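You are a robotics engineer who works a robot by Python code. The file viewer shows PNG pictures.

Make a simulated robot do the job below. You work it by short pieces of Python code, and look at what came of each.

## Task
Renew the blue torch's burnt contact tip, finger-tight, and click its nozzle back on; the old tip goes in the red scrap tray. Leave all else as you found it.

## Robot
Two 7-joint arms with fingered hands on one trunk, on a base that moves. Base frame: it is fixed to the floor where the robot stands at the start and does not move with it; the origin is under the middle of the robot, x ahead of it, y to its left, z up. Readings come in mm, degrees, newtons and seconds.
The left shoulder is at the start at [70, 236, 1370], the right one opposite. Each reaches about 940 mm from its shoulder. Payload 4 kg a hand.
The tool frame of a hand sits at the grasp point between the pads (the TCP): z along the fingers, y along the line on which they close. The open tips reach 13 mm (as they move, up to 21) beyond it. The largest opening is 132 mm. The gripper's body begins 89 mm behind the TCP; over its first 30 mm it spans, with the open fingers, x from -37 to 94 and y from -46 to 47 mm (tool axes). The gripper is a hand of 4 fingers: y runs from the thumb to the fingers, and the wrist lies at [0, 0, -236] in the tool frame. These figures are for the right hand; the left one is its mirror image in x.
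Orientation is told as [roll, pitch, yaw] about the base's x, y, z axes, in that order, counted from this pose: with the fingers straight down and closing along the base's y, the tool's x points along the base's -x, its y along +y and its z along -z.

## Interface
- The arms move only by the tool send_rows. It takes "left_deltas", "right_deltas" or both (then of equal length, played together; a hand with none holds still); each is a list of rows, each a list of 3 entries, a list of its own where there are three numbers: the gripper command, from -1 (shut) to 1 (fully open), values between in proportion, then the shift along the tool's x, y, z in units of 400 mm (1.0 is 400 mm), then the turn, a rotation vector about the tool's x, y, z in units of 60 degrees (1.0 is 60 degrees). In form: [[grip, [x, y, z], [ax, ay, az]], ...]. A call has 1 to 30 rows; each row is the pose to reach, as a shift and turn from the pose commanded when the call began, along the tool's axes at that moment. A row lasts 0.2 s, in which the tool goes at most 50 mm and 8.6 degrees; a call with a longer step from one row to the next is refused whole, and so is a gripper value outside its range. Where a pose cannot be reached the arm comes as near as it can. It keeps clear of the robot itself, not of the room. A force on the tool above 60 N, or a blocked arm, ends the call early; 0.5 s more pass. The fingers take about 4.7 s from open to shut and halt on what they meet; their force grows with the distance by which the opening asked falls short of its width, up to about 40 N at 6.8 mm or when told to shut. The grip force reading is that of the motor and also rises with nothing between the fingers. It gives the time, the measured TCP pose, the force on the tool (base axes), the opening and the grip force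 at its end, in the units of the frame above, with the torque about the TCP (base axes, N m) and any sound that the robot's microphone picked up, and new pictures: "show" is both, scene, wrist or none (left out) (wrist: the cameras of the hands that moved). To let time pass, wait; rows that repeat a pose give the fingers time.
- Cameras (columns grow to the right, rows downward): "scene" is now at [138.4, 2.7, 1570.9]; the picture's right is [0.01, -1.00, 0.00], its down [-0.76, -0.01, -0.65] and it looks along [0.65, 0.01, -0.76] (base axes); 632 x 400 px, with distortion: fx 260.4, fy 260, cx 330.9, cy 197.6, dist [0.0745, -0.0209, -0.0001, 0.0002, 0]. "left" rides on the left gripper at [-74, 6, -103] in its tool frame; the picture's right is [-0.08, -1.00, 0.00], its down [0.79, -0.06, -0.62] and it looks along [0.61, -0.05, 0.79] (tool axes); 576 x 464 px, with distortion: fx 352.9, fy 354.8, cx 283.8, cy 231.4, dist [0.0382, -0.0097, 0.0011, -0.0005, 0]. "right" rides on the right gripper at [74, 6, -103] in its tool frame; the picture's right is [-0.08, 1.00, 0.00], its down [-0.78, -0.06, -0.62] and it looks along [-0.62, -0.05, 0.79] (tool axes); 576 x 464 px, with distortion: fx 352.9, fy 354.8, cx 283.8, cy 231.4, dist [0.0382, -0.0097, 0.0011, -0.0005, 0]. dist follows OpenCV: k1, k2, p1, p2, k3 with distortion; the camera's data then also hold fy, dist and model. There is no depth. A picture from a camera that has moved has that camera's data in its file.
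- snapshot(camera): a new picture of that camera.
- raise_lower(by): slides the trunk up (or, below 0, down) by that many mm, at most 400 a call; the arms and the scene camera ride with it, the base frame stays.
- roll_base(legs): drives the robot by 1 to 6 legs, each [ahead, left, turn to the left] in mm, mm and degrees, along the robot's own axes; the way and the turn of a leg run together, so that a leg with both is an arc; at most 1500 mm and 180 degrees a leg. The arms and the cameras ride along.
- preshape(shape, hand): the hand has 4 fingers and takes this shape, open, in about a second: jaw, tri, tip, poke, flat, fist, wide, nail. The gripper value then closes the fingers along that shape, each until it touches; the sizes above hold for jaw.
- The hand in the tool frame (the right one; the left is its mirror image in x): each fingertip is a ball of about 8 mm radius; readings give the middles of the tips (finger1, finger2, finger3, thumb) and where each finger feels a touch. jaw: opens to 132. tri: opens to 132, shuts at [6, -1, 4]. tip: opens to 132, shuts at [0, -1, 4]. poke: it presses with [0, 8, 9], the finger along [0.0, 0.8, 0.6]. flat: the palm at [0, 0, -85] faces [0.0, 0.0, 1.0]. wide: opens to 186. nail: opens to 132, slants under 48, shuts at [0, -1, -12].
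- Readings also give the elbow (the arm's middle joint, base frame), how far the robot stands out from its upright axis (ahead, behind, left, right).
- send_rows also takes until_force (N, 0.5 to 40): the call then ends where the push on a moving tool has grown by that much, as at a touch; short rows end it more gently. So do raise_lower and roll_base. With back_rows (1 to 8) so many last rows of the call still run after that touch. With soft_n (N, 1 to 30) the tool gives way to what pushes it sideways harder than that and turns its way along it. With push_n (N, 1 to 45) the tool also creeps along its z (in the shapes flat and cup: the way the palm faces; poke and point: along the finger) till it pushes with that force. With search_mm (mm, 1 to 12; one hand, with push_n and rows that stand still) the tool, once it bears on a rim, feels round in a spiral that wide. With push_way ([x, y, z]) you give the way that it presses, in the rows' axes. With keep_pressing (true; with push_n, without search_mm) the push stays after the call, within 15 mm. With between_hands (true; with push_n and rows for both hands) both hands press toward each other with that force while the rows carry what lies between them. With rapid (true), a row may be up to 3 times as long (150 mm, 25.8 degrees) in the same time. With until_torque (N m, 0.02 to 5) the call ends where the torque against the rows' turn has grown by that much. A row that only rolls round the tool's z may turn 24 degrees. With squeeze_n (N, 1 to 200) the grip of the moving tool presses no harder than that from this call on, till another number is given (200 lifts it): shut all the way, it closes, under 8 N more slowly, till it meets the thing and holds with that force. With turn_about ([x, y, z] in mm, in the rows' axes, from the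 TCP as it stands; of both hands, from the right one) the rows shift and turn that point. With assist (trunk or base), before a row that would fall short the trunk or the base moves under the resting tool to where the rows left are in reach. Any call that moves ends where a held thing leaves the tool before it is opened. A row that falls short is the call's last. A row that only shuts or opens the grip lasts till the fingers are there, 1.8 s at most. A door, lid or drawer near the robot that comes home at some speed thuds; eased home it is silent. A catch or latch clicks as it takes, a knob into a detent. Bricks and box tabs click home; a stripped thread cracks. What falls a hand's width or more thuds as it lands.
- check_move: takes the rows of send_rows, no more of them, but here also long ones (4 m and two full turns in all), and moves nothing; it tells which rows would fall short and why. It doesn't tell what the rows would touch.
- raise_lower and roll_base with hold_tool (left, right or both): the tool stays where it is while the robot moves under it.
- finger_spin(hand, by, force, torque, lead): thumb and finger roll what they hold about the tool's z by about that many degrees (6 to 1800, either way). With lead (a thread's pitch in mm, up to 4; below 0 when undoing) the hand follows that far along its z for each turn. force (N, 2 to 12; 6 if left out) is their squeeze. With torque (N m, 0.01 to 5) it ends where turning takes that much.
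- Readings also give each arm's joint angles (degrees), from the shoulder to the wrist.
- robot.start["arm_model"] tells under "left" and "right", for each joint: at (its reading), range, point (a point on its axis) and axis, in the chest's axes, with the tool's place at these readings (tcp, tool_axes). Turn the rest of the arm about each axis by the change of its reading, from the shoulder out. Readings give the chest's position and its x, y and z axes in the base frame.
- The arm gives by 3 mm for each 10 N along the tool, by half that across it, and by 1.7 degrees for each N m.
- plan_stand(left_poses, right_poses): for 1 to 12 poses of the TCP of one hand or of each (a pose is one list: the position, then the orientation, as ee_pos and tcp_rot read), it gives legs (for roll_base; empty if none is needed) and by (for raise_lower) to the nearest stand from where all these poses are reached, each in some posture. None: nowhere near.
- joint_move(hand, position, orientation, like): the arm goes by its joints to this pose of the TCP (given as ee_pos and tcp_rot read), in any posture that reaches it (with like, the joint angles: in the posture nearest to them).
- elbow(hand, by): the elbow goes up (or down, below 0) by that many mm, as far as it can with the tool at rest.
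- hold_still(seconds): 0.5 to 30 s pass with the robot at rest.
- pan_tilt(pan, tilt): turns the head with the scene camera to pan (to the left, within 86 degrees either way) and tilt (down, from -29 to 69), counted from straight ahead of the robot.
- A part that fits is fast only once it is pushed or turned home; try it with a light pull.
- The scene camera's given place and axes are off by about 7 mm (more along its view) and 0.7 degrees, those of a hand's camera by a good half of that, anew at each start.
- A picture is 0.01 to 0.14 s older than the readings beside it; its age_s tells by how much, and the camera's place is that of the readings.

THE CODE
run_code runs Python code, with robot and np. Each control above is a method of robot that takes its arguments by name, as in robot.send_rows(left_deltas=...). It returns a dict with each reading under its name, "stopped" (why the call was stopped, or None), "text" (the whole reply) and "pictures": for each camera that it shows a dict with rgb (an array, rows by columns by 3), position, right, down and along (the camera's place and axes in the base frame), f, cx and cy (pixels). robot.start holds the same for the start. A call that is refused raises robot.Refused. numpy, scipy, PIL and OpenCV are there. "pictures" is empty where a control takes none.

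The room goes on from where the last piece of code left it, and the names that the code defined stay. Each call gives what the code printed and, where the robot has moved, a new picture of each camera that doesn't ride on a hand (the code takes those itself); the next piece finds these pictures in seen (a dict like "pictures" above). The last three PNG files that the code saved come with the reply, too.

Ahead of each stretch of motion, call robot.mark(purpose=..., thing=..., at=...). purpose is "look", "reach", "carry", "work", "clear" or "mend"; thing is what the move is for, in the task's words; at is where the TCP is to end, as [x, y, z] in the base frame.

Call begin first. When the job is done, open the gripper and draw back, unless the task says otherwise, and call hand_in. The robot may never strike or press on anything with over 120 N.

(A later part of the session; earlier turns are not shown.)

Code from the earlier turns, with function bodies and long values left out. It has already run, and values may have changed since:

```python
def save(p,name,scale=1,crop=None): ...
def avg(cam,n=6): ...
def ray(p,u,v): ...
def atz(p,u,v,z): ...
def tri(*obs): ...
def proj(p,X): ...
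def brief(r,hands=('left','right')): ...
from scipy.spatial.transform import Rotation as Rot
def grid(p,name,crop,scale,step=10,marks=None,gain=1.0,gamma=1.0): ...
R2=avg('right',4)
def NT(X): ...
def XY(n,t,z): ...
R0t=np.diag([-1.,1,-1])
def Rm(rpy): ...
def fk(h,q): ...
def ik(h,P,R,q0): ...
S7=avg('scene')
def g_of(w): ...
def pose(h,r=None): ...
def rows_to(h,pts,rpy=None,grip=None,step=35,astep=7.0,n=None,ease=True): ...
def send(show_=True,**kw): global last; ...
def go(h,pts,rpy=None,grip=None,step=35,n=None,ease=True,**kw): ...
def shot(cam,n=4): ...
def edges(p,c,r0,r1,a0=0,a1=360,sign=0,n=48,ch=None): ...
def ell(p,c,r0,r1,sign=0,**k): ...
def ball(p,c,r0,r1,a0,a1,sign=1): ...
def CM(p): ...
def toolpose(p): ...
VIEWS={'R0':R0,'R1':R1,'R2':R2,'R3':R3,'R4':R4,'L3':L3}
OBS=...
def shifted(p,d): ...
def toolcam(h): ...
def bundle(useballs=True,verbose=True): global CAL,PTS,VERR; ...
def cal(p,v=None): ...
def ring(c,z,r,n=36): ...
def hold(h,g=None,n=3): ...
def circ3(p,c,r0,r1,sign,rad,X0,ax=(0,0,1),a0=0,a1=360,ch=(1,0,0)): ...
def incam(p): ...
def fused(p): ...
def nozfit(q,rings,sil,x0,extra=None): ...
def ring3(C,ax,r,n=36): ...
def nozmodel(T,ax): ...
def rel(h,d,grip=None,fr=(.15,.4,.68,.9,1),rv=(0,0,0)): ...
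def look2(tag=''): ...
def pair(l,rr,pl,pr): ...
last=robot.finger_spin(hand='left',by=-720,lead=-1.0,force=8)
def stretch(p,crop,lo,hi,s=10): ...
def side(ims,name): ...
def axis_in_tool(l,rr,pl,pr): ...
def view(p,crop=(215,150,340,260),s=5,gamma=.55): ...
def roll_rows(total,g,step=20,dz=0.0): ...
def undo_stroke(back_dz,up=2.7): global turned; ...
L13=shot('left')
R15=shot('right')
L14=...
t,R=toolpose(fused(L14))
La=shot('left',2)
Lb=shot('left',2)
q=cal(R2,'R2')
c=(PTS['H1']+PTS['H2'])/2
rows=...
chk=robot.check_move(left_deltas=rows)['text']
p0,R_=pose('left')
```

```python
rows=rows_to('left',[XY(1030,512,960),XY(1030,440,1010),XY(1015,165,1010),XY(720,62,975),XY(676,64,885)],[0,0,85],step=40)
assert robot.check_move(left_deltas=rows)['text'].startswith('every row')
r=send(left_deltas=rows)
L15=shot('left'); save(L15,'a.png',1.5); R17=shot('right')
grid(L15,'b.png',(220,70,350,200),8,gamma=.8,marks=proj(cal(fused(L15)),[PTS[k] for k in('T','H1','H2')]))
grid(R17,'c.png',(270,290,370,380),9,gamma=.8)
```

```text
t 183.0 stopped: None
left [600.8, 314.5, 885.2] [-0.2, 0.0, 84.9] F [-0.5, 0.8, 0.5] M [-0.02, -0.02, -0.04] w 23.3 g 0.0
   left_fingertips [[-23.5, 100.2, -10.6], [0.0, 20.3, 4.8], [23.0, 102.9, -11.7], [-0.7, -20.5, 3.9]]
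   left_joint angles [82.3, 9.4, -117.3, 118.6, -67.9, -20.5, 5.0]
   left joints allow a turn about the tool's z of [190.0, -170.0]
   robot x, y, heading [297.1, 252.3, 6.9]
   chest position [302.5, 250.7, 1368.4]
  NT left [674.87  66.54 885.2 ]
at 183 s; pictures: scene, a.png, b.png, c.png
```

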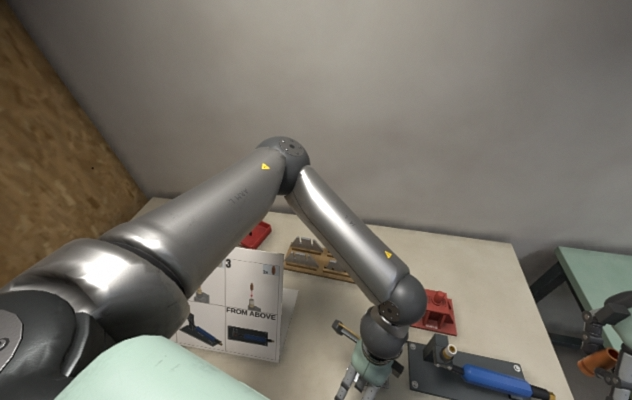

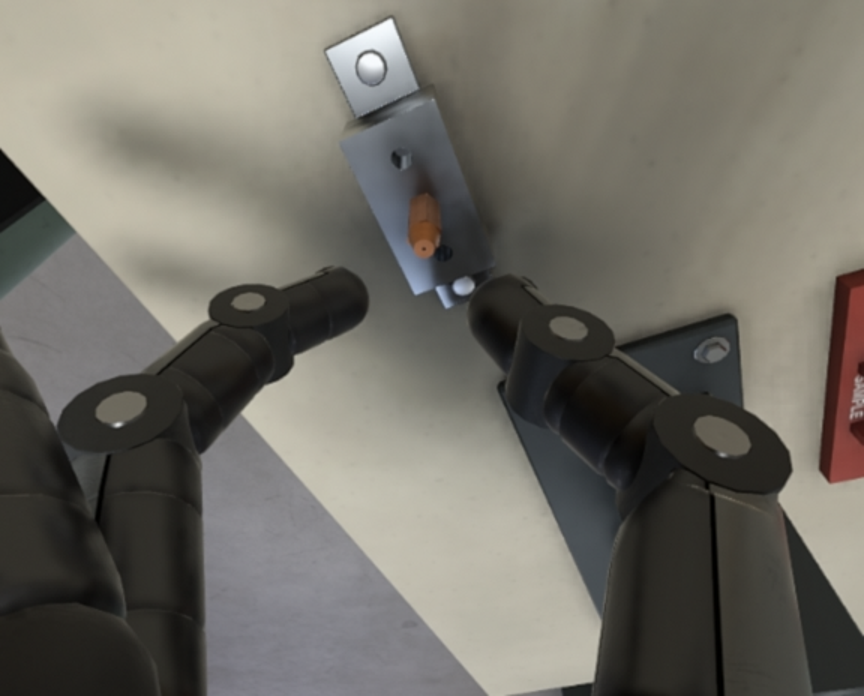

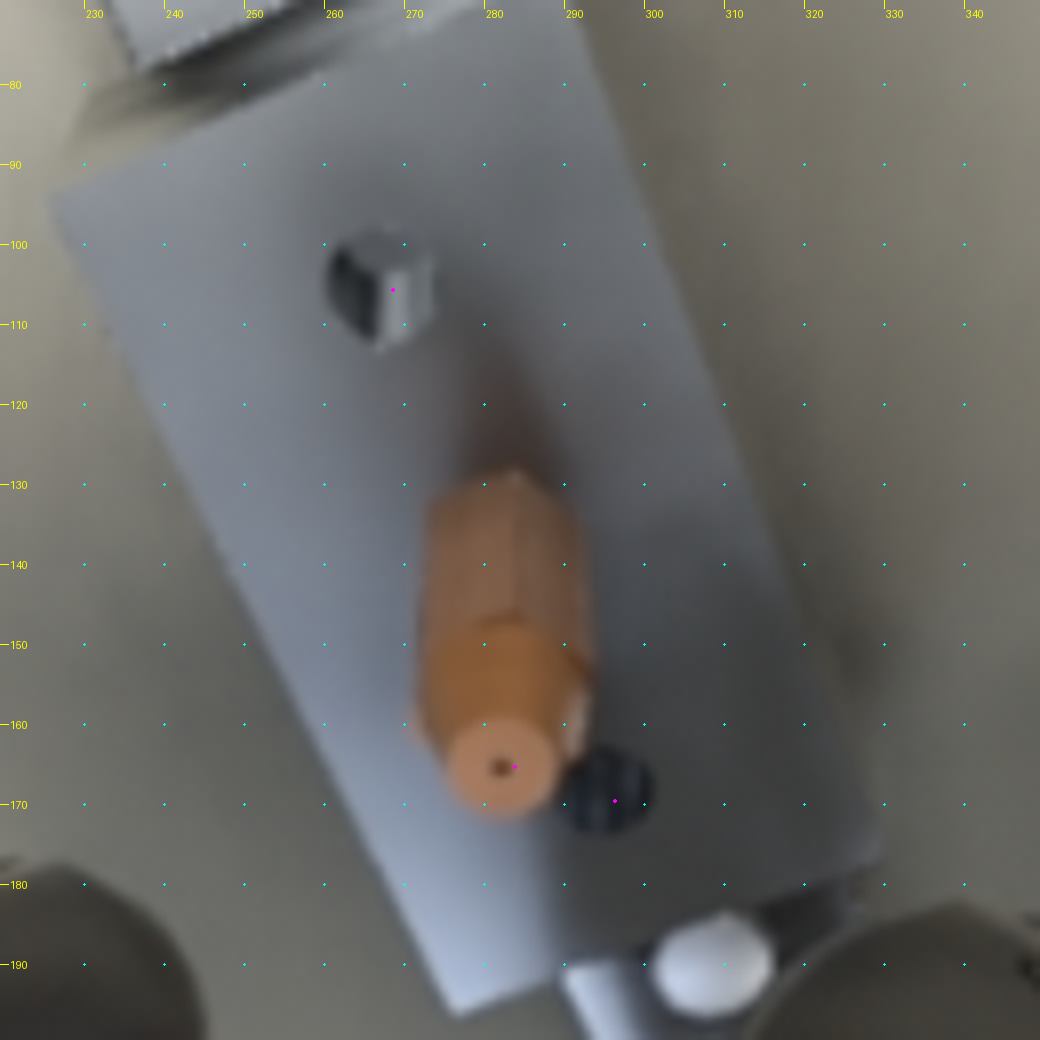

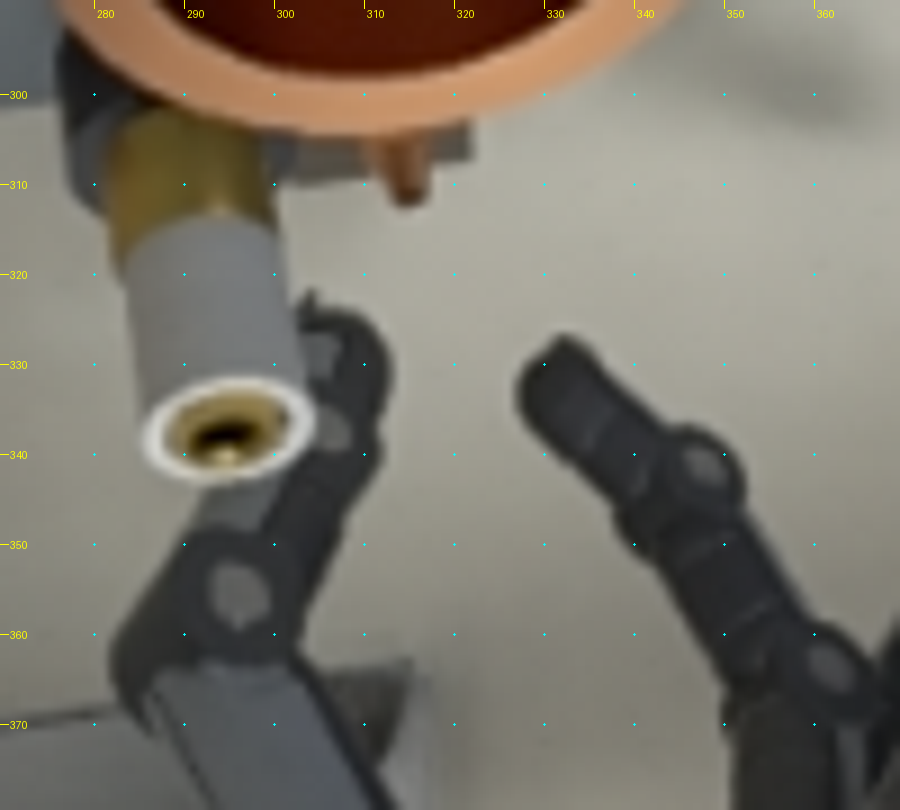

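```python
VIEWS.update(L15=fused(L15),L13=fused(L13))
OBS['L15']=dict(T=(282.2,165.4),H2=(267.1,105.6),H1=(294.8,168.3),C=(474.3,233.3))
OBS['L13']=dict(DF=(277.6,149.5),P1=(214.8,144.5),P2=(249,171.5))
bundle(verbose=False); print(CAL)
t,R=toolpose(shifted(VIEWS['L15'],VERR['L15'])); Tt=R.T@(PTS['T']-t); Bt=R.T@((PTS['H1']+PTS['H2'])/2-t); print(NT(PTS['T']),NT(PTS['DF']),Tt,Bt)
mid=(Tt+Bt)/2; d=np.array([mid[0],mid[1]+0.1,Bt[2]-18.0]); print(d)
r=send(left_deltas=rel('left',d,g_of(18)))
L16=shot('left'); R18=shot('right')
grid(L16,'a.png',(200,130,360,270),7,gamma=.7,marks=proj(incam(L16),[[0,0,-10],[0,0,18]]))
grid(R18,'b.png',(280,285,345,345),10,gamma=.8)
```

```text
{'right': array([-0.28, -1.35,  9.74, -0.25, -0.12, -0.24]), 'left': array([ 2.94,  1.57, -0.84, -0.19, -0.02,  0.24])}
[676.3   64.98 846.05] [715.5  -85.03 982.3 ] [ 1.48 -2.48 38.43] [ 1.37 -2.25 66.52]
[ 1.42 -2.27 48.52]
t 184.3 stopped: None
left [603.2, 312.4, 837.3] [-0.1, 0.0, 85.0] F [-0.3, 0.7, 0.0] M [0.0, 0.02, -0.01] w 16.9 g 0.1
   left_fingertips [[-22.8, 103.3, -12.3], [-0.6, 17.0, 5.9], [23.0, 100.3, -10.0], [-0.1, -19.5, 4.2]]
   left_joint angles [76.9, 8.7, -120.7, 111.5, -63.5, -24.0, -1.3]
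   left joints allow a turn about the tool's z of [180.0, -180.0]
   robot x, y, heading [297.1, 252.3, 6.9]
   chest position [302.6, 250.6, 1368.4]
  NT left [676.3   63.69 837.3 ]
at 184 s; pictures: scene, a.png, b.png
```

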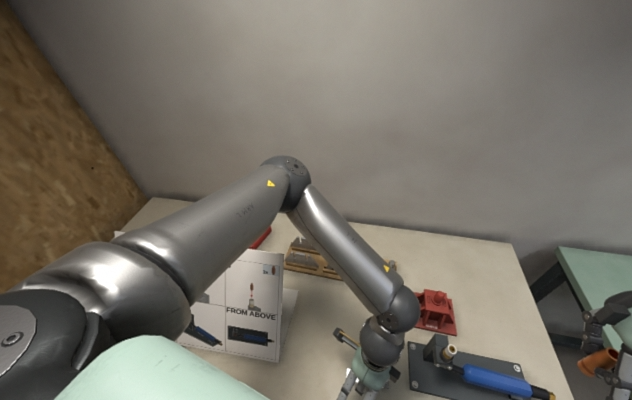

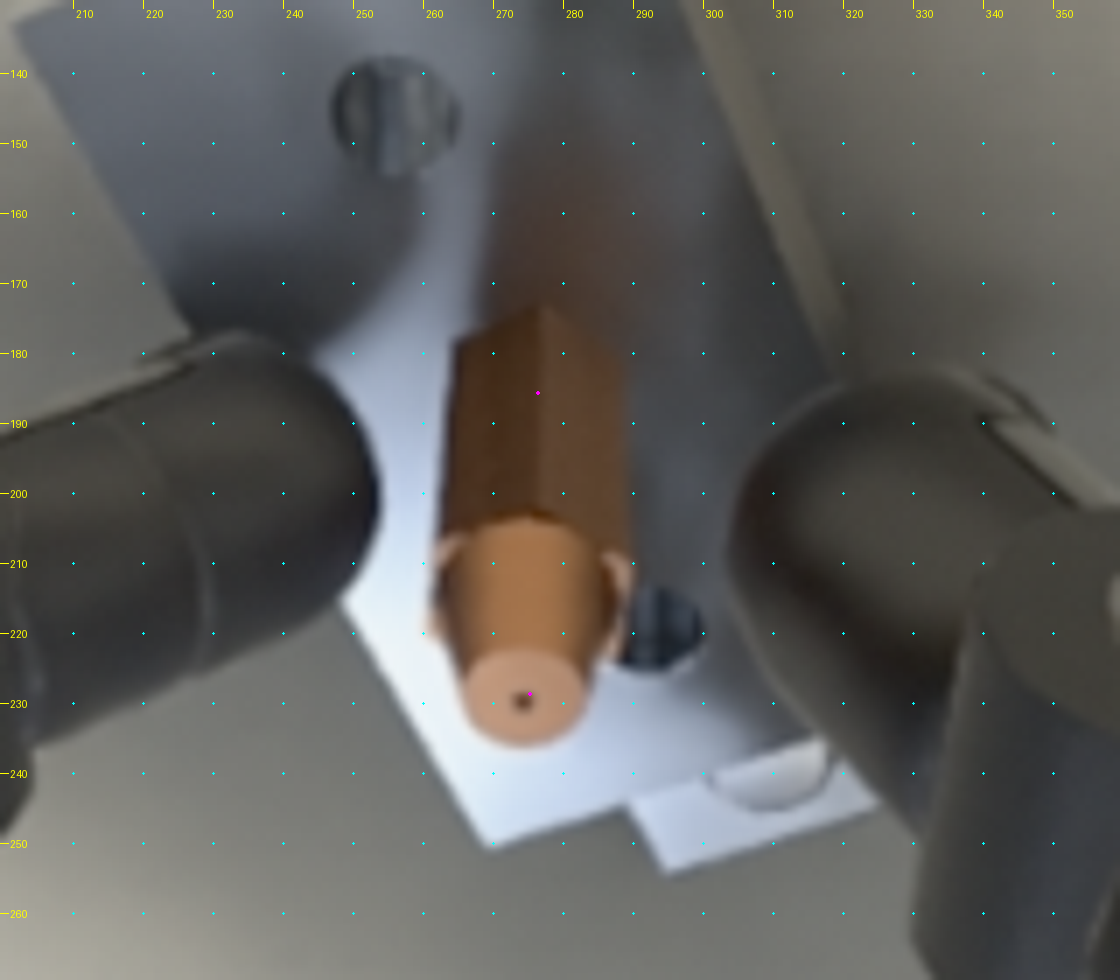

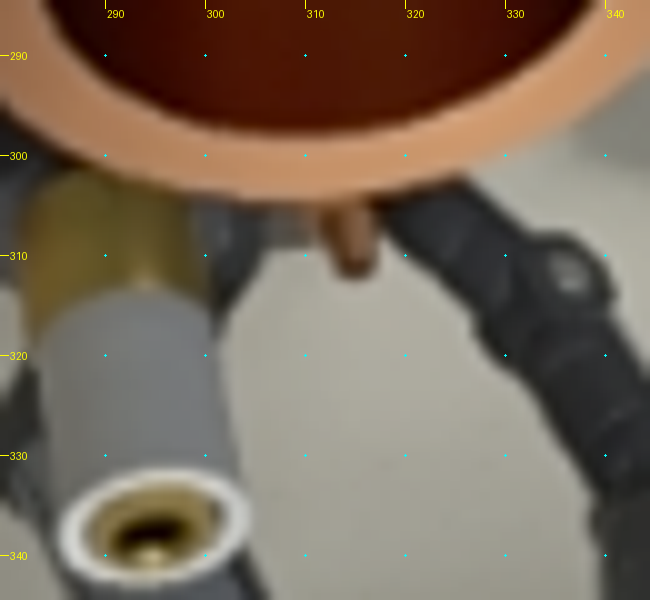

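```python
OBS['L13']=dict(DF=(277.6,149.5),P2=(214.8,144.5),P1=(249,171.5))
VIEWS.update(L16=fused(L16),R18=fused(R18))
OBS['L16']=dict(T=(274.2,229.8),H2=(256,146.3),H1=(292.3,219.5))
bundle()
t,R=toolpose(shifted(VIEWS['L16'],VERR['L16'])); Tt=R.T@(PTS['T']-t); Bt=R.T@((PTS['H1']+PTS['H2'])/2-t); print(Tt,Bt)
```

```text
chi2 128.3185328998095 dof 123
right [ 0.47 -1.63  7.02 -0.28 -0.34 -0.22] +- [0.32 0.32 0.46 0.08 0.08 0.1 ]
left [ 1.73  0.87  3.58 -0.21  0.17  0.13] +- [0.38 0.4  0.52 0.11 0.1  0.11]
A [ 682.3  -294.16  807.65] +- [0.59 0.51 0.92]
B [682.06 -48.14 807.71] +- [0.33 0.36 0.88]
C [763.19 -47.99 807.36] +- [0.37 0.39 0.81]
D [ 763.54 -294.04  807.1 ] +- [0.63 0.57 1.13]
DF [715.33 -85.79 982.11] +- [0.26 0.28 0.56]
H1 [675.24  46.26 818.32] +- [0.32 0.34 0.7 ]
H2 [675.24  82.06 818.73] +- [0.35 0.35 0.81]
K [ 545.13 -403.78  797.71] +- [1.82 1.35 3.16]
LF [ 690.75  -85.47 1043.95] +- [0.28 0.36 0.52]
LT [ 740.41  -85.52 1045.64] +- [0.33 0.34 0.51]
N [ 715.41  -86.54 1017.69] +- [0.25 0.26 0.48]
O [ 715.49  -86.   1011.34] +- [0.25 0.27 0.5 ]
P1 [760.06 -72.57 926.17] +- [0.27 0.3  0.57]
P2 [759.99 -99.05 926.08] +- [0.28 0.3  0.59]
T [675.27  64.19 846.41] +- [0.32 0.32 0.64]
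[ 0.5   0.99 -8.97] [ 0.57  1.06 18.92]
at 184 s; pictures: none, as the robot has not moved
```

```python
rows=rel('left',(0.5,0.4,1.0),fr=(1,))+rel('left',(0.5,0.4,1.0),-1,fr=(1,1,1))
r=send(left_deltas=rows,squeeze_n=13)
La=shot('left',2)
if last['left_grasp_force']>9 and last['left_gripper_width']>1.5:
    robot.mark(purpose='carry',thing='new contact tip',at=XY(715.5,-86,1003).tolist())
    r=send(left_deltas=rel('left',(0,0,-14),fr=(.2,.5,.8,1)),until_force=8)
Lb=shot('left',2); side([view(La,gamma=.7),view(Lb,gamma=.7)],'a.png')
```

```text
t 186.4 stopped: None
left [602.7, 312.0, 836.8] [-0.2, 0.0, 85.0] F [-0.5, 0.7, -1.2] M [-0.01, -0.02, 0.01] w 5.1 g 12.5
   left_mean force [-0.9, 0.1, 0.22]
   left_fingertips [[-23.4, 85.4, -0.2], [-0.2, 9.8, 5.2], [22.4, 89.5, -1.4], [0.4, -11.4, 3.4]]
   left_touch [None, [-0.5, 5.1, 5.4], None, [0.7, -5.2, 2.8]]
   left_joint angles [76.8, 8.6, -120.7, 111.4, -63.5, -24.1, -1.3]
   left joints allow a turn about the tool's z of [180.0, -180.0]
   robot x, y, heading [297.1, 252.3, 6.9]
   chest position [302.5, 250.6, 1368.4]
  NT left [675.69  63.51 836.8 ]
t 187.7 stopped: None
left [603.0, 310.8, 850.3] [-0.2, 0.0, 85.0] F [0.0, 0.1, -0.1] M [-0.01, -0.02, -0.01] w 5.6 g 13.0
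   left_fingertips [[-22.8, 77.5, 4.1], [-0.2, 9.8, 5.2], [22.7, 79.0, 2.8], [0.4, -11.4, 3.4]]
   left_touch [None, [-0.2, 5.3, 5.4], None, [-0.3, -4.3, 2.9]]
   left_joint angles [78.1, 8.7, -119.6, 113.2, -65.0, -23.2, 0.5]
   left joints allow a turn about the tool's z of [180.0, -180.0]
   robot x, y, heading [297.1, 252.3, 6.9]
   chest position [302.5, 250.5, 1368.4]
  NT left [675.52  62.28 850.3 ]
at 188 s; pictures: scene, a.png
```

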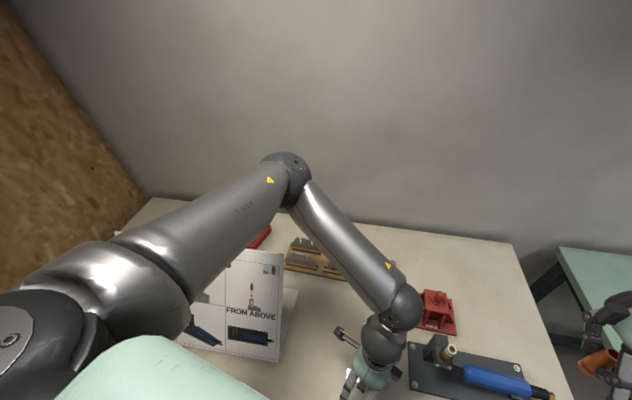

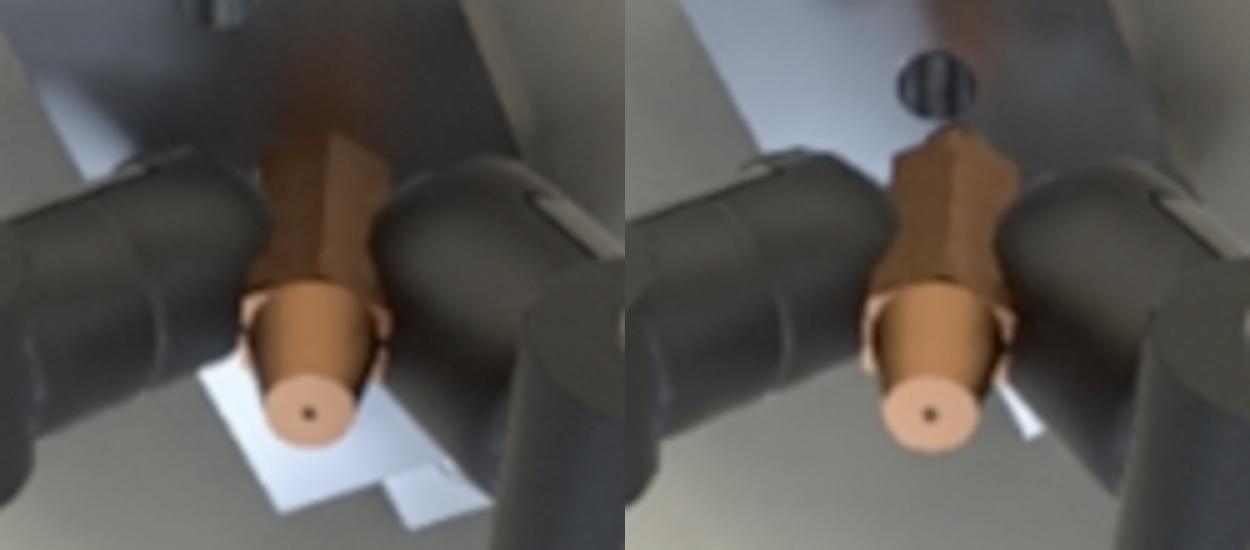

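```python
rows=rows_to('left',[XY(678,58,1010),XY(705,-35,1060),XY(715.4,-86,1035)],[0,0,118],step=32)
assert robot.check_move(left_deltas=rows)['text'].startswith('every row')
r=send(left_deltas=rows)
L17=shot('left',6); R19=shot('right',6)
grid(L17,'a.png',(230,120,325,250),9,gamma=.7); grid(R19,'b.png',(270,320,340,425),11,gamma=.7)
```

```text
t 190.6 stopped: None
left [696.9, 188.1, 1034.8] [0.4, 0.0, 118.0] F [0.2, -1.1, -1.0] M [0.0, 0.01, -0.04] w 5.6 g 13.1
   left_fingertips [[-22.8, 77.5, 4.1], [-0.2, 9.8, 5.2], [22.8, 77.9, 2.9], [0.4, -11.4, 3.4]]
   left_touch [None, [0.0, 4.6, 4.7], None, [0.5, -5.0, 2.5]]
   left_joint angles [103.5, -7.4, -106.6, 99.8, -69.4, 10.2, 38.0]
   left joints allow a turn about the tool's z of [190.0, -140.0]
   robot x, y, heading [297.1, 252.3, 6.9]
   chest position [303.7, 250.3, 1369.2]
  NT left [ 716.62  -86.66 1034.8 ]
at 191 s; pictures: scene, a.png, b.png
```

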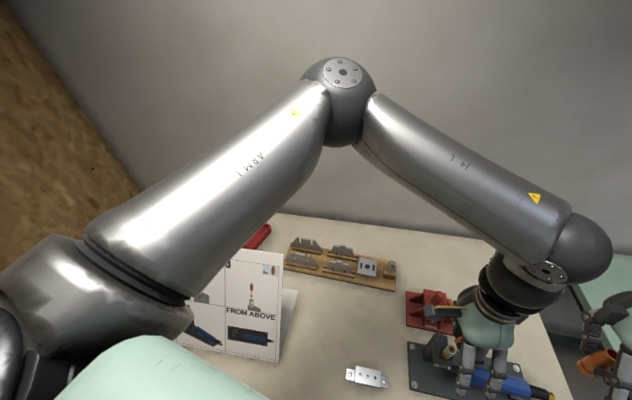

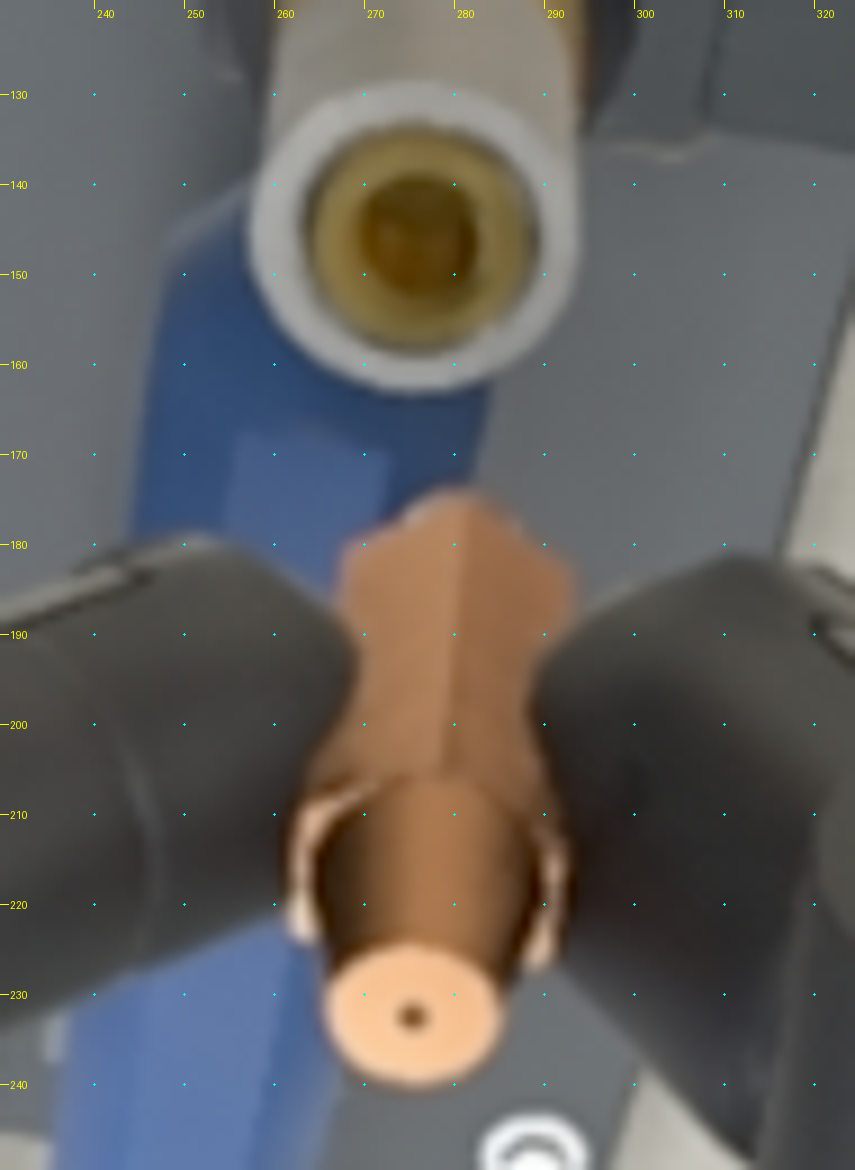

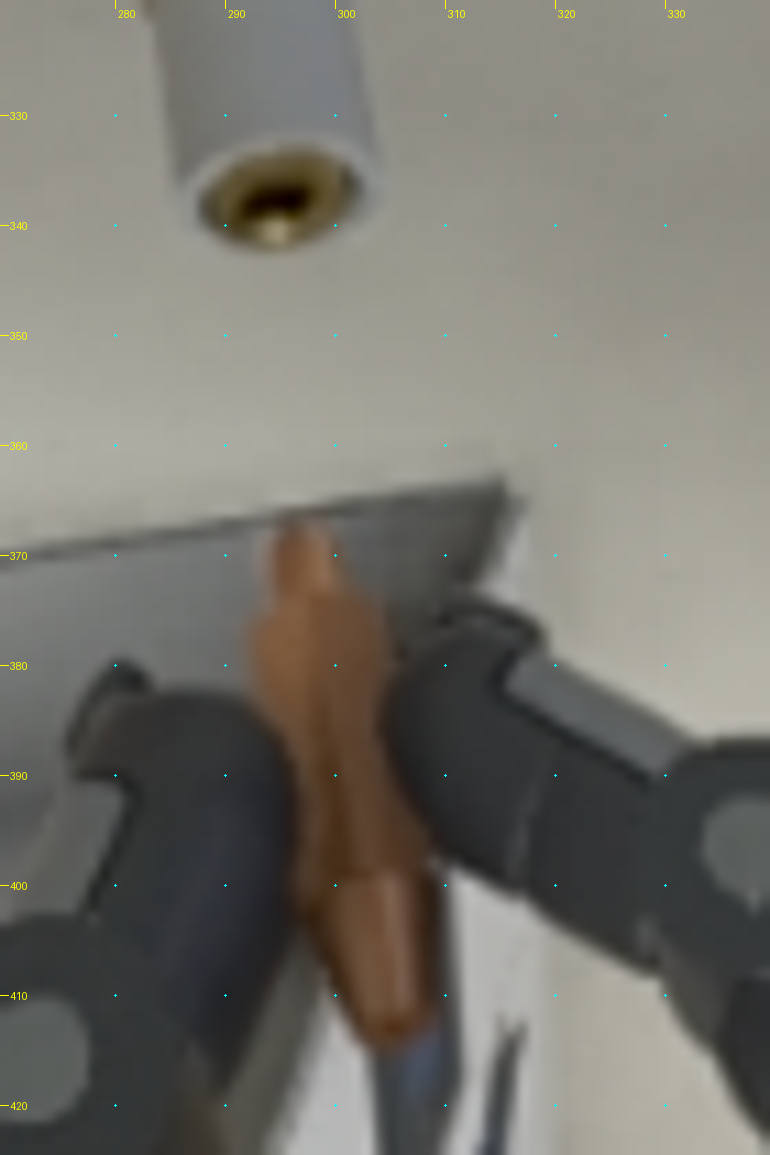

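```python
VIEWS.update(L17=fused(L17),R19=fused(R19))
eA=ell(R19,(290.5,25),5,12,-1)[0]; eD=ell(R19,(198,35.5),5,12,-1)[0]
OBS['L17']=dict(DF=(275.7,145.8),TT=(275.4,232.5),TE=(280.3,179.6),TB=(280,186.5),D=tuple(ell(L17,(288.5,248),3,9,-1)[0]))
OBS['R19']=dict(DF=(294.7,337.6),TT=(305.3,413),TE=(296.4,368.2),TB=(297.9,377),A=tuple(eA),D=tuple(eD))
bundle(verbose=False); print(CAL)
t,R=toolpose(shifted(VIEWS['L17'],VERR['L17'])); print(NT(t),Rot.from_matrix(R@R0t).as_euler('xyz',degrees=True))
for k in('TT','TB','TE','DF'): print(k,R.T@(PTS[k]-t),NT(PTS[k]))
```

```text
{'right': array([ 0.55, -1.61,  7.  , -0.27, -0.37, -0.21]), 'left': array([ 1.86,  0.93,  3.55, -0.2 ,  0.14,  0.16])}
[ 716.91  -86.05 1035.05] [  0.32  -0.07 117.89]
TT [  0.04   0.62 -11.04] [ 716.36  -86.16 1046.1 ]
TB [-0.33 -0.77 17.06] [ 717.54  -85.63 1017.99]
TE [ 0.65 -0.92 24.03] [ 717.75  -86.59 1011.02]
DF [-0.35  1.36 52.84] [715.22 -85.81 982.22]
at 191 s; pictures: none, as the robot has not moved
```

```python
TEt=np.array([0.1,-1.0,24.0]); axt=np.array([0,-0.0455,1.]); axt/=np.linalg.norm(axt)
HOLE=PTS['DF'].copy()
Rdes=Rm([0,0,241])@Rot.from_rotvec(np.cross(axt,[0,0,1])).as_matrix()
tgt=HOLE+[0,0,4]-Rdes@TEt
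d=R.T@(tgt-t); rv=Rot.from_matrix(R.T@Rdes).as_rotvec(degrees=True); print(d,rv)
w=np.ones(16); w[0]=w[-1]=.5; fr=np.cumsum(w)/w.sum()
rows=rel('left',d,fr=fr,rv=rv)
assert robot.check_move(left_deltas=rows)['text'].startswith('every row')
r=send(left_deltas=rows)
L18=shot('left',6); R20=shot('right',6)
t,R=toolpose(fused(L18)); print(NT(t+R@TEt),R@axt)
grid(L18,'a.png',(195,110,335,250),7,gamma=.7); grid(R20,'b.png',(270,305,330,395),12,gamma=.7)
```

```text
[-0.41  1.65 24.82] [  -1.41    3.18 -123.07]
t 194.0 stopped: None
left [694.8, 188.4, 1009.3] [2.6, 0.4, -119.2] F [-0.8, 0.1, -1.4] M [0.03, 0.0, 0.01] w 5.6 g 12.9
   left_fingertips [[-22.8, 77.5, 4.1], [-0.2, 9.8, 5.2], [22.8, 77.9, 2.9], [0.4, -11.4, 3.4]]
   left_touch [None, [-1.1, 5.3, 5.3], None, [0.1, -4.9, 3.3]]
   left_joint angles [96.5, -6.3, -103.8, 100.8, -73.9, 1.0, 160.6]
   left joints allow a turn about the tool's z of [230.0, -10.0]
   robot x, y, heading [297.1, 252.3, 6.9]
   chest position [302.8, 250.8, 1366.5]
  NT left [ 714.78  -85.6  1009.3 ]
[713.79 -86.   985.97] [ 0.    0.01 -1.  ]
at 194 s; pictures: scene, a.png, b.png
```

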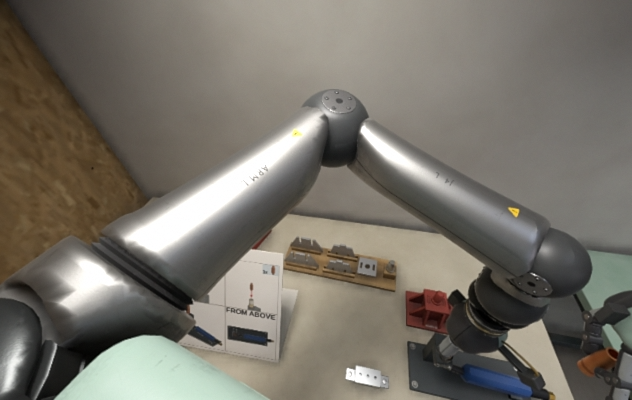

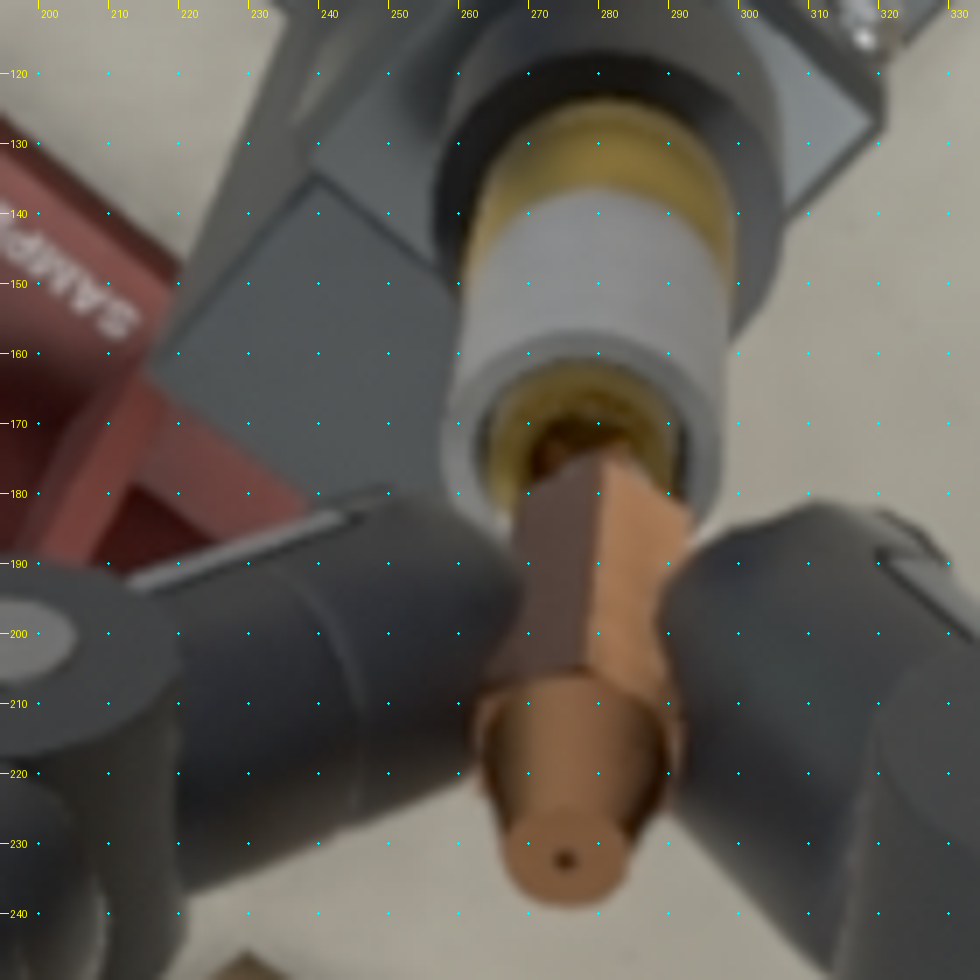

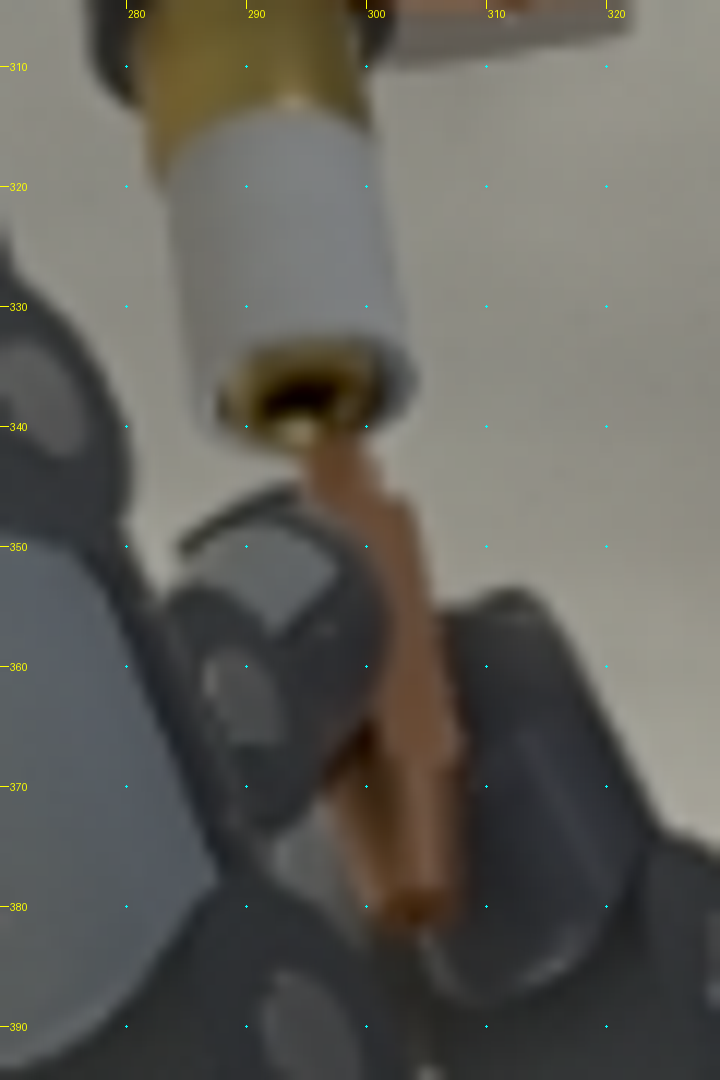

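```python
Hh,e1=pair(L18,R20,(277.4,174.6),(294.7,337.6)); Ee,e2=pair(L18,R20,(280.3,179.6),(297.3,342.3)); Tp,e3=pair(L18,R20,(275.3,232.4),(303.8,380.2))
print(NT(Hh),NT(Ee),NT(Tp),e1,e2,e3); print('need',NT(Hh-Ee),'lean',NT(Tp-Ee))
```

```text
[714.85 -87.03 982.8 ] [713.41 -86.33 987.5 ] [ 713.2   -86.57 1021.6 ] [0.1, 0.1] [0.1, 0.1] [0.1, 0.1]
need [ 1.45 -0.69 -4.7 ] lean [-0.21 -0.24 34.1 ]
at 194 s; pictures: none, as the robot has not moved
```

```python
t,R=toolpose(fused(L18))
rows=[[-1,(R.T@XY(1.45,-0.7,-dz)/400).tolist(),[0,0,0]] for dz in (0.5,2,3.5,5,6,7,8,9,10,11)]
r=send(left_deltas=rows,until_force=2.5)
L19=shot('left',4); R21=shot('right',4)
t,R=toolpose(fused(L19)); print(NT(t+R@TEt),R@axt)
grid(L19,'a.png',(225,130,335,250),7,gamma=.7); grid(R21,'b.png',(270,305,330,395),10,gamma=.7)
```

```text
t 195.9 stopped: stopped in row 7 (left hand): the force on the tool changed by as much as was asked; the commanded pose now lies on the row's line, as far along as the tool got
left [697.2, 188.3, 1004.1] [2.5, 0.3, -119.3] F [-1.9, 1.5, -0.1] M [-0.02, -0.01, -0.04] w 5.5 g 13.1
   left_fingertips [[-22.8, 77.5, 4.1], [-0.2, 9.8, 5.2], [22.8, 77.9, 2.9], [0.4, -11.4, 3.4]]
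   left_touch [None, [0.0, 4.8, 5.7], None, [-0.2, -5.0, 2.7]]
   left_joint angles [96.4, -6.4, -104.5, 100.3, -73.2, 0.9, 160.0]
   left joints allow a turn about the tool's z of [230.0, -10.0]
   robot x, y, heading [297.1, 252.3, 6.9]
   chest position [303.7, 249.5, 1364.5]
   stopped in row 7 (left hand) the force on the tool changed by as much as was asked; the commanded pose now lies on the row's line, as far along as the tool got
  NT left [ 716.97  -86.59 1004.1 ]
[716.33 -85.91 980.07] [ 0.    0.01 -1.  ]
at 196 s; pictures: scene, a.png, b.png
```

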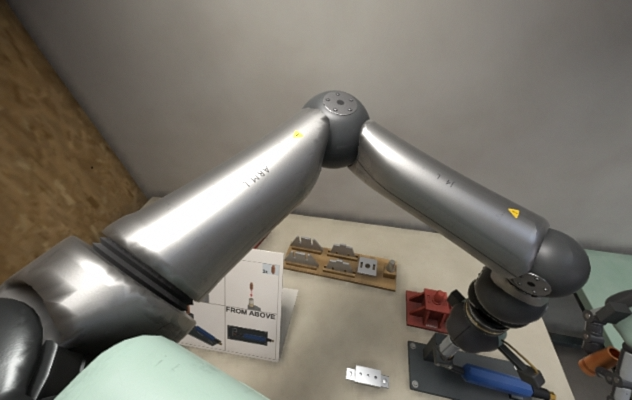

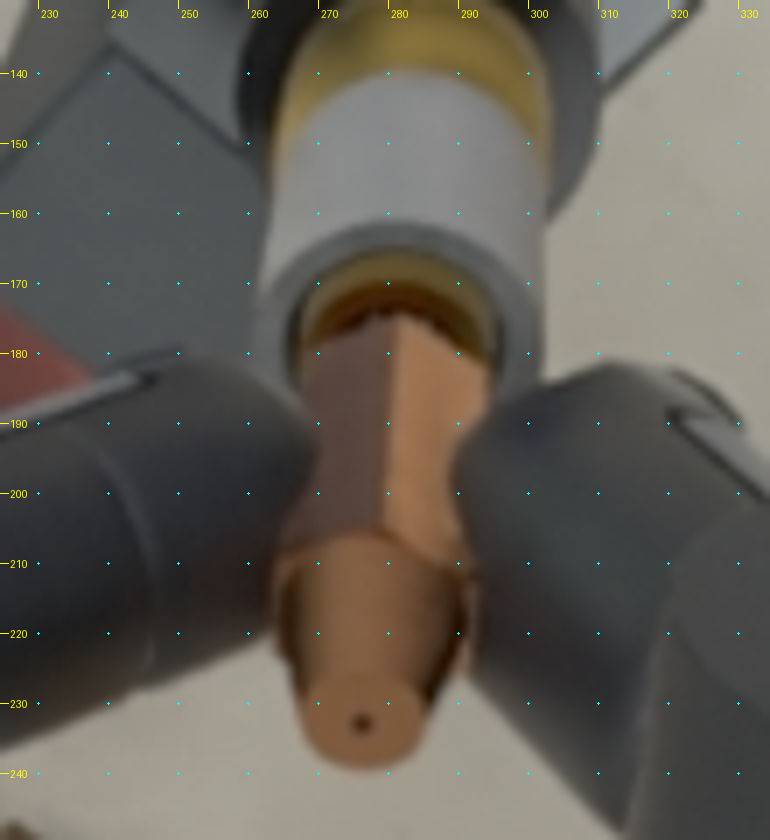

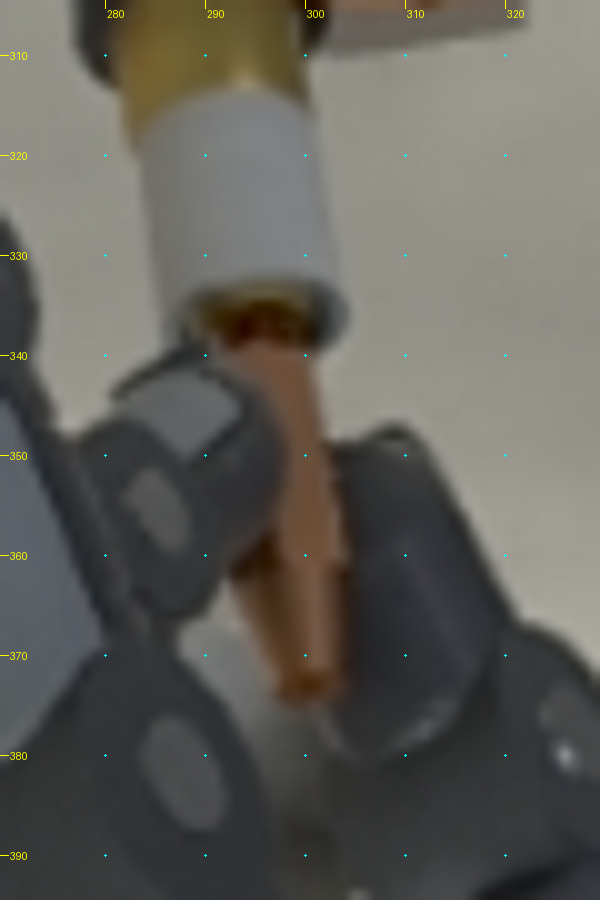

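```python
robot.mark(purpose='work',thing='new contact tip',at=XY(715.5,-86,999).tolist())
def tip_top(l,rr,pl,pr):
    X,e=pair(l,rr,pl,pr); return NT(X)
print(tip_top(L19,R21,(276.2,233),(300.6,373.2)),tip_top(L19,R21,(281,179.5),(294.7,337.6)))
def vturn(total,shift,n,first=3):
    t,R=pose('left'); dn=R.T@np.array([0,0,-1.]); w=np.ones(n); w[0]=.5; fr=np.cumsum(w)/w.sum()
    rows=[[-1,(R.T@np.array(shift)*min(1,(i+1)/first)/400).tolist(),(dn*total*k/60).tolist()] for i,k in enumerate(fr)]
    return rows+[rows[-1]]*2
r=send(left_deltas=vturn(120,[-0.4,0.3,-2.0],15),until_torque=0.15)
La=shot('left',4); Ra=shot('right',4)
grid(La,'a.png',(225,130,335,250),7,gamma=.7); grid(Ra,'b.png',(270,305,330,395),10,gamma=.7)
```

```text
[ 715.04  -86.56 1016.1 ] [715.   -86.65 983.  ]
t 199.3 stopped: None
left [696.2, 188.3, 1002.6] [2.8, 0.5, 121.3] F [0.0, -2.0, 0.3] M [0.0, -0.02, -0.01] w 6.3 g 13.5
   left_mean force [0.42, -2.24, 0.06]
   left_fingertips [[-22.8, 77.5, 4.1], [-0.2, 9.8, 5.2], [22.8, 77.9, 2.9], [0.4, -11.4, 3.4]]
   left_touch [None, [-0.2, 4.6, 4.6], None, [-0.5, -5.2, 3.5]]
   left_joint angles [110.1, -10.5, -119.1, 100.7, -52.1, 15.1, 45.2]
   left joints allow a turn about the tool's z of [100.0, -140.0]
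   robot x, y, heading [297.1, 252.2, 6.9]
   chest position [303.8, 247.9, 1367.0]
  NT left [ 716.04  -86.21 1002.6 ]
at 199 s; pictures: scene, a.png, b.png
```

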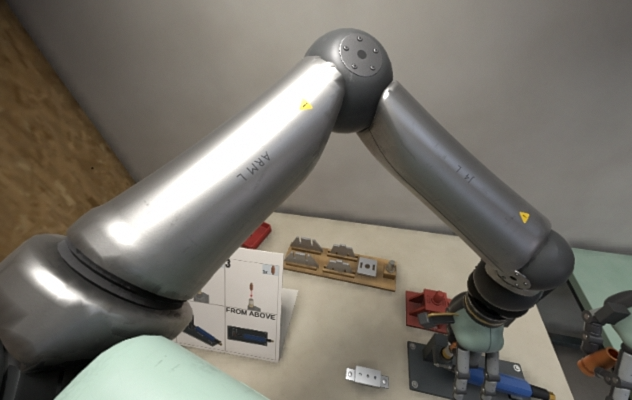

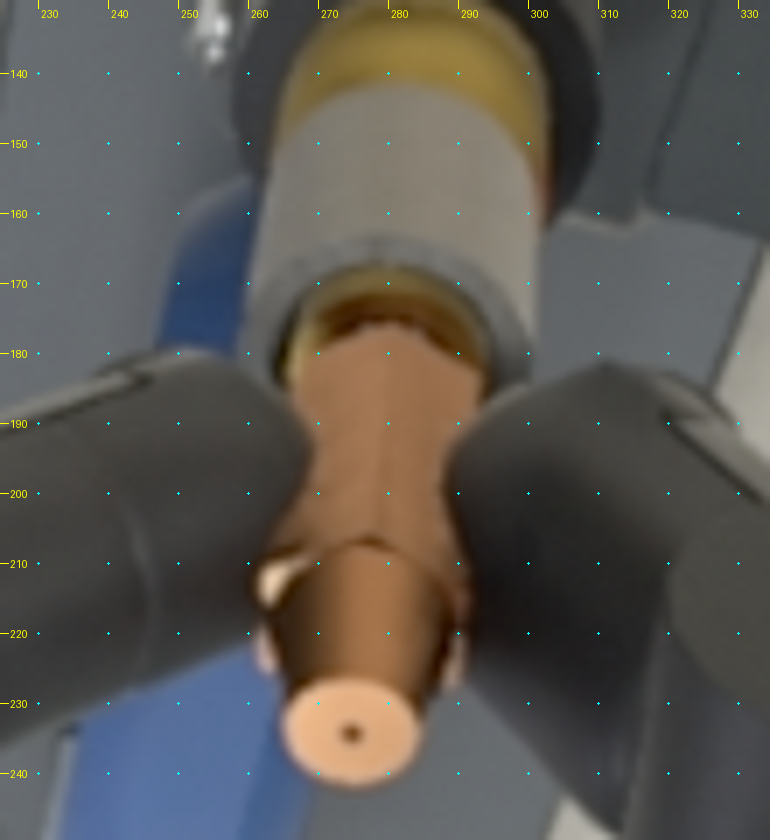

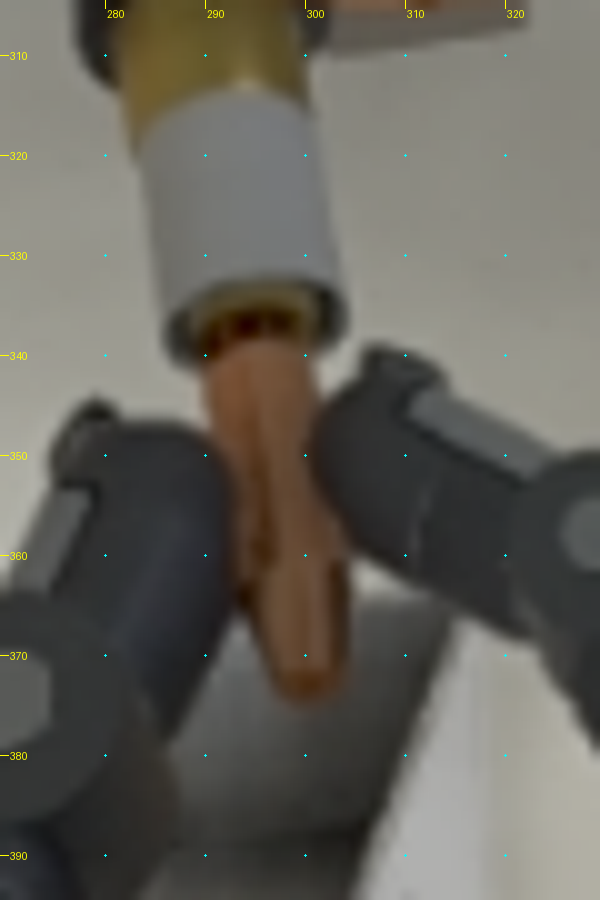

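```python
rows=vturn(120,[0,-0.4,-2.5],15)
print(robot.check_move(left_deltas=rows)['text'])
r=send(left_deltas=rows,until_torque=0.15)
La=shot('left',4); Ra=shot('right',4)
grid(La,'a.png',(225,130,335,250),7,gamma=.7)
```

```text
every row is in reach
left fingertips at the last pose, as now bent (base frame): [[717.0, 267.0, 1000.0], [695.0, 198.0, 995.0], [671.0, 266.0, 1001.0], [696.0, 176.0, 996.0]]
t 202.8 stopped: None
left [696.1, 187.9, 1001.9] [3.0, 0.6, 1.2] F [-1.3, -1.5, 3.1] M [-0.01, 0.02, 0.0] w 6.5 g 14.1
   left_mean force [-1.58, -1.67, 3.3]
   left_fingertips [[-22.8, 77.5, 4.1], [-0.2, 9.8, 5.2], [22.8, 77.9, 2.9], [-0.5, -11.1, 2.9]]
   left_touch [None, [-0.3, 4.7, 3.8], None, [0.2, -4.6, 3.9]]
   left_joint angles [109.8, -14.6, -118.3, 98.0, -57.2, 15.8, -74.3]
   left joints allow a turn about the tool's z of [80.0, -250.0]
   robot x, y, heading [297.1, 252.2, 6.9]
   chest position [302.1, 248.8, 1368.3]
  NT left [ 715.8   -86.55 1001.9 ]
at 203 s; pictures: scene, a.png
```

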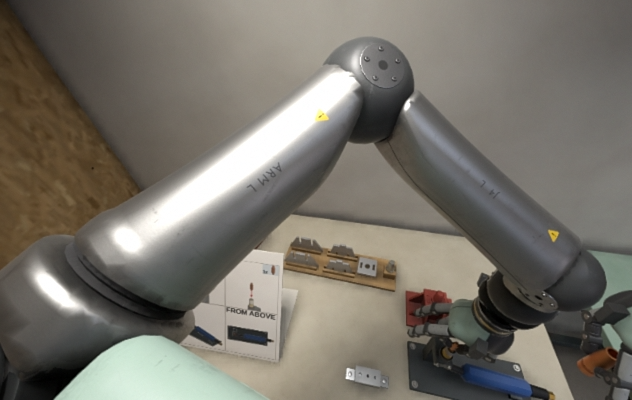

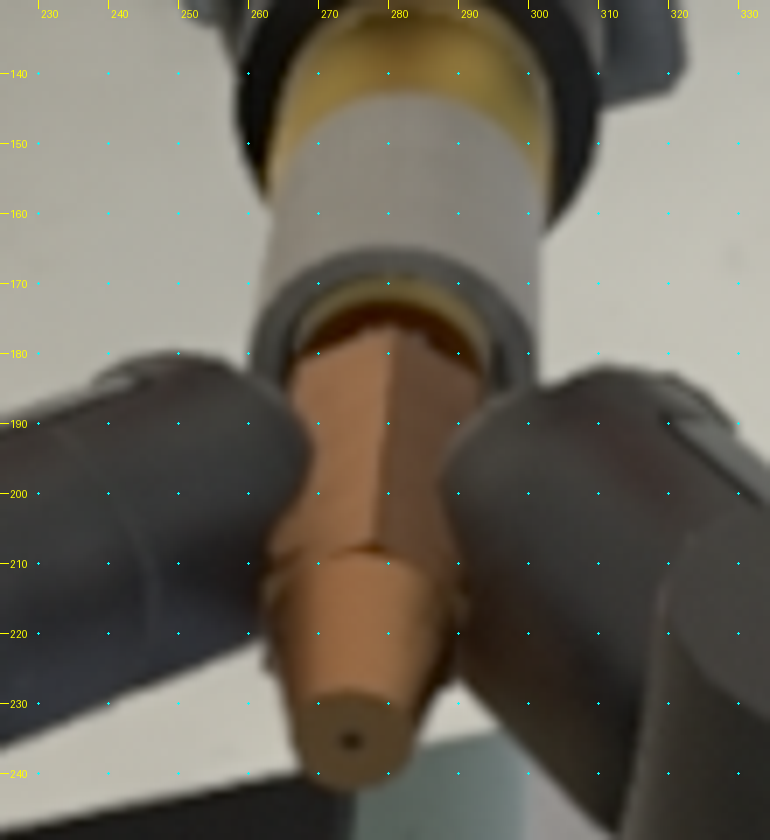

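```python
t,R=pose('left'); r=send(left_deltas=rel('left',R.T@np.array([-0.3,-0.3,3.2]),fr=(.5,1,1,1)))
Lb=shot('left',4); side([view(La,gamma=.7),view(Lb,gamma=.7)],'a.png')
```

```text
t 203.7 stopped: None
left [696.1, 187.6, 1002.2] [2.9, 0.6, 1.3] F [-3.0, -0.3, -2.3] M [-0.02, 0.0, -0.01] w 6.5 g 13.3
   left_mean force [-2.41, -0.74, -1.44]
   left_fingertips [[-22.8, 77.5, 4.1], [-0.2, 9.8, 5.2], [22.8, 77.9, 2.9], [-0.4, -12.0, 3.1]]
   left_touch [None, [-0.3, 4.9, 4.0], None, [-0.1, -4.8, 3.6]]
   left_joint angles [109.9, -14.6, -118.2, 97.9, -57.3, 15.9, -74.2]
   left joints allow a turn about the tool's z of [80.0, -250.0]
   robot x, y, heading [297.1, 252.3, 6.9]
   chest position [302.3, 249.0, 1368.3]
  NT left [ 715.69  -86.82 1002.2 ]
at 204 s; pictures: scene, a.png
```

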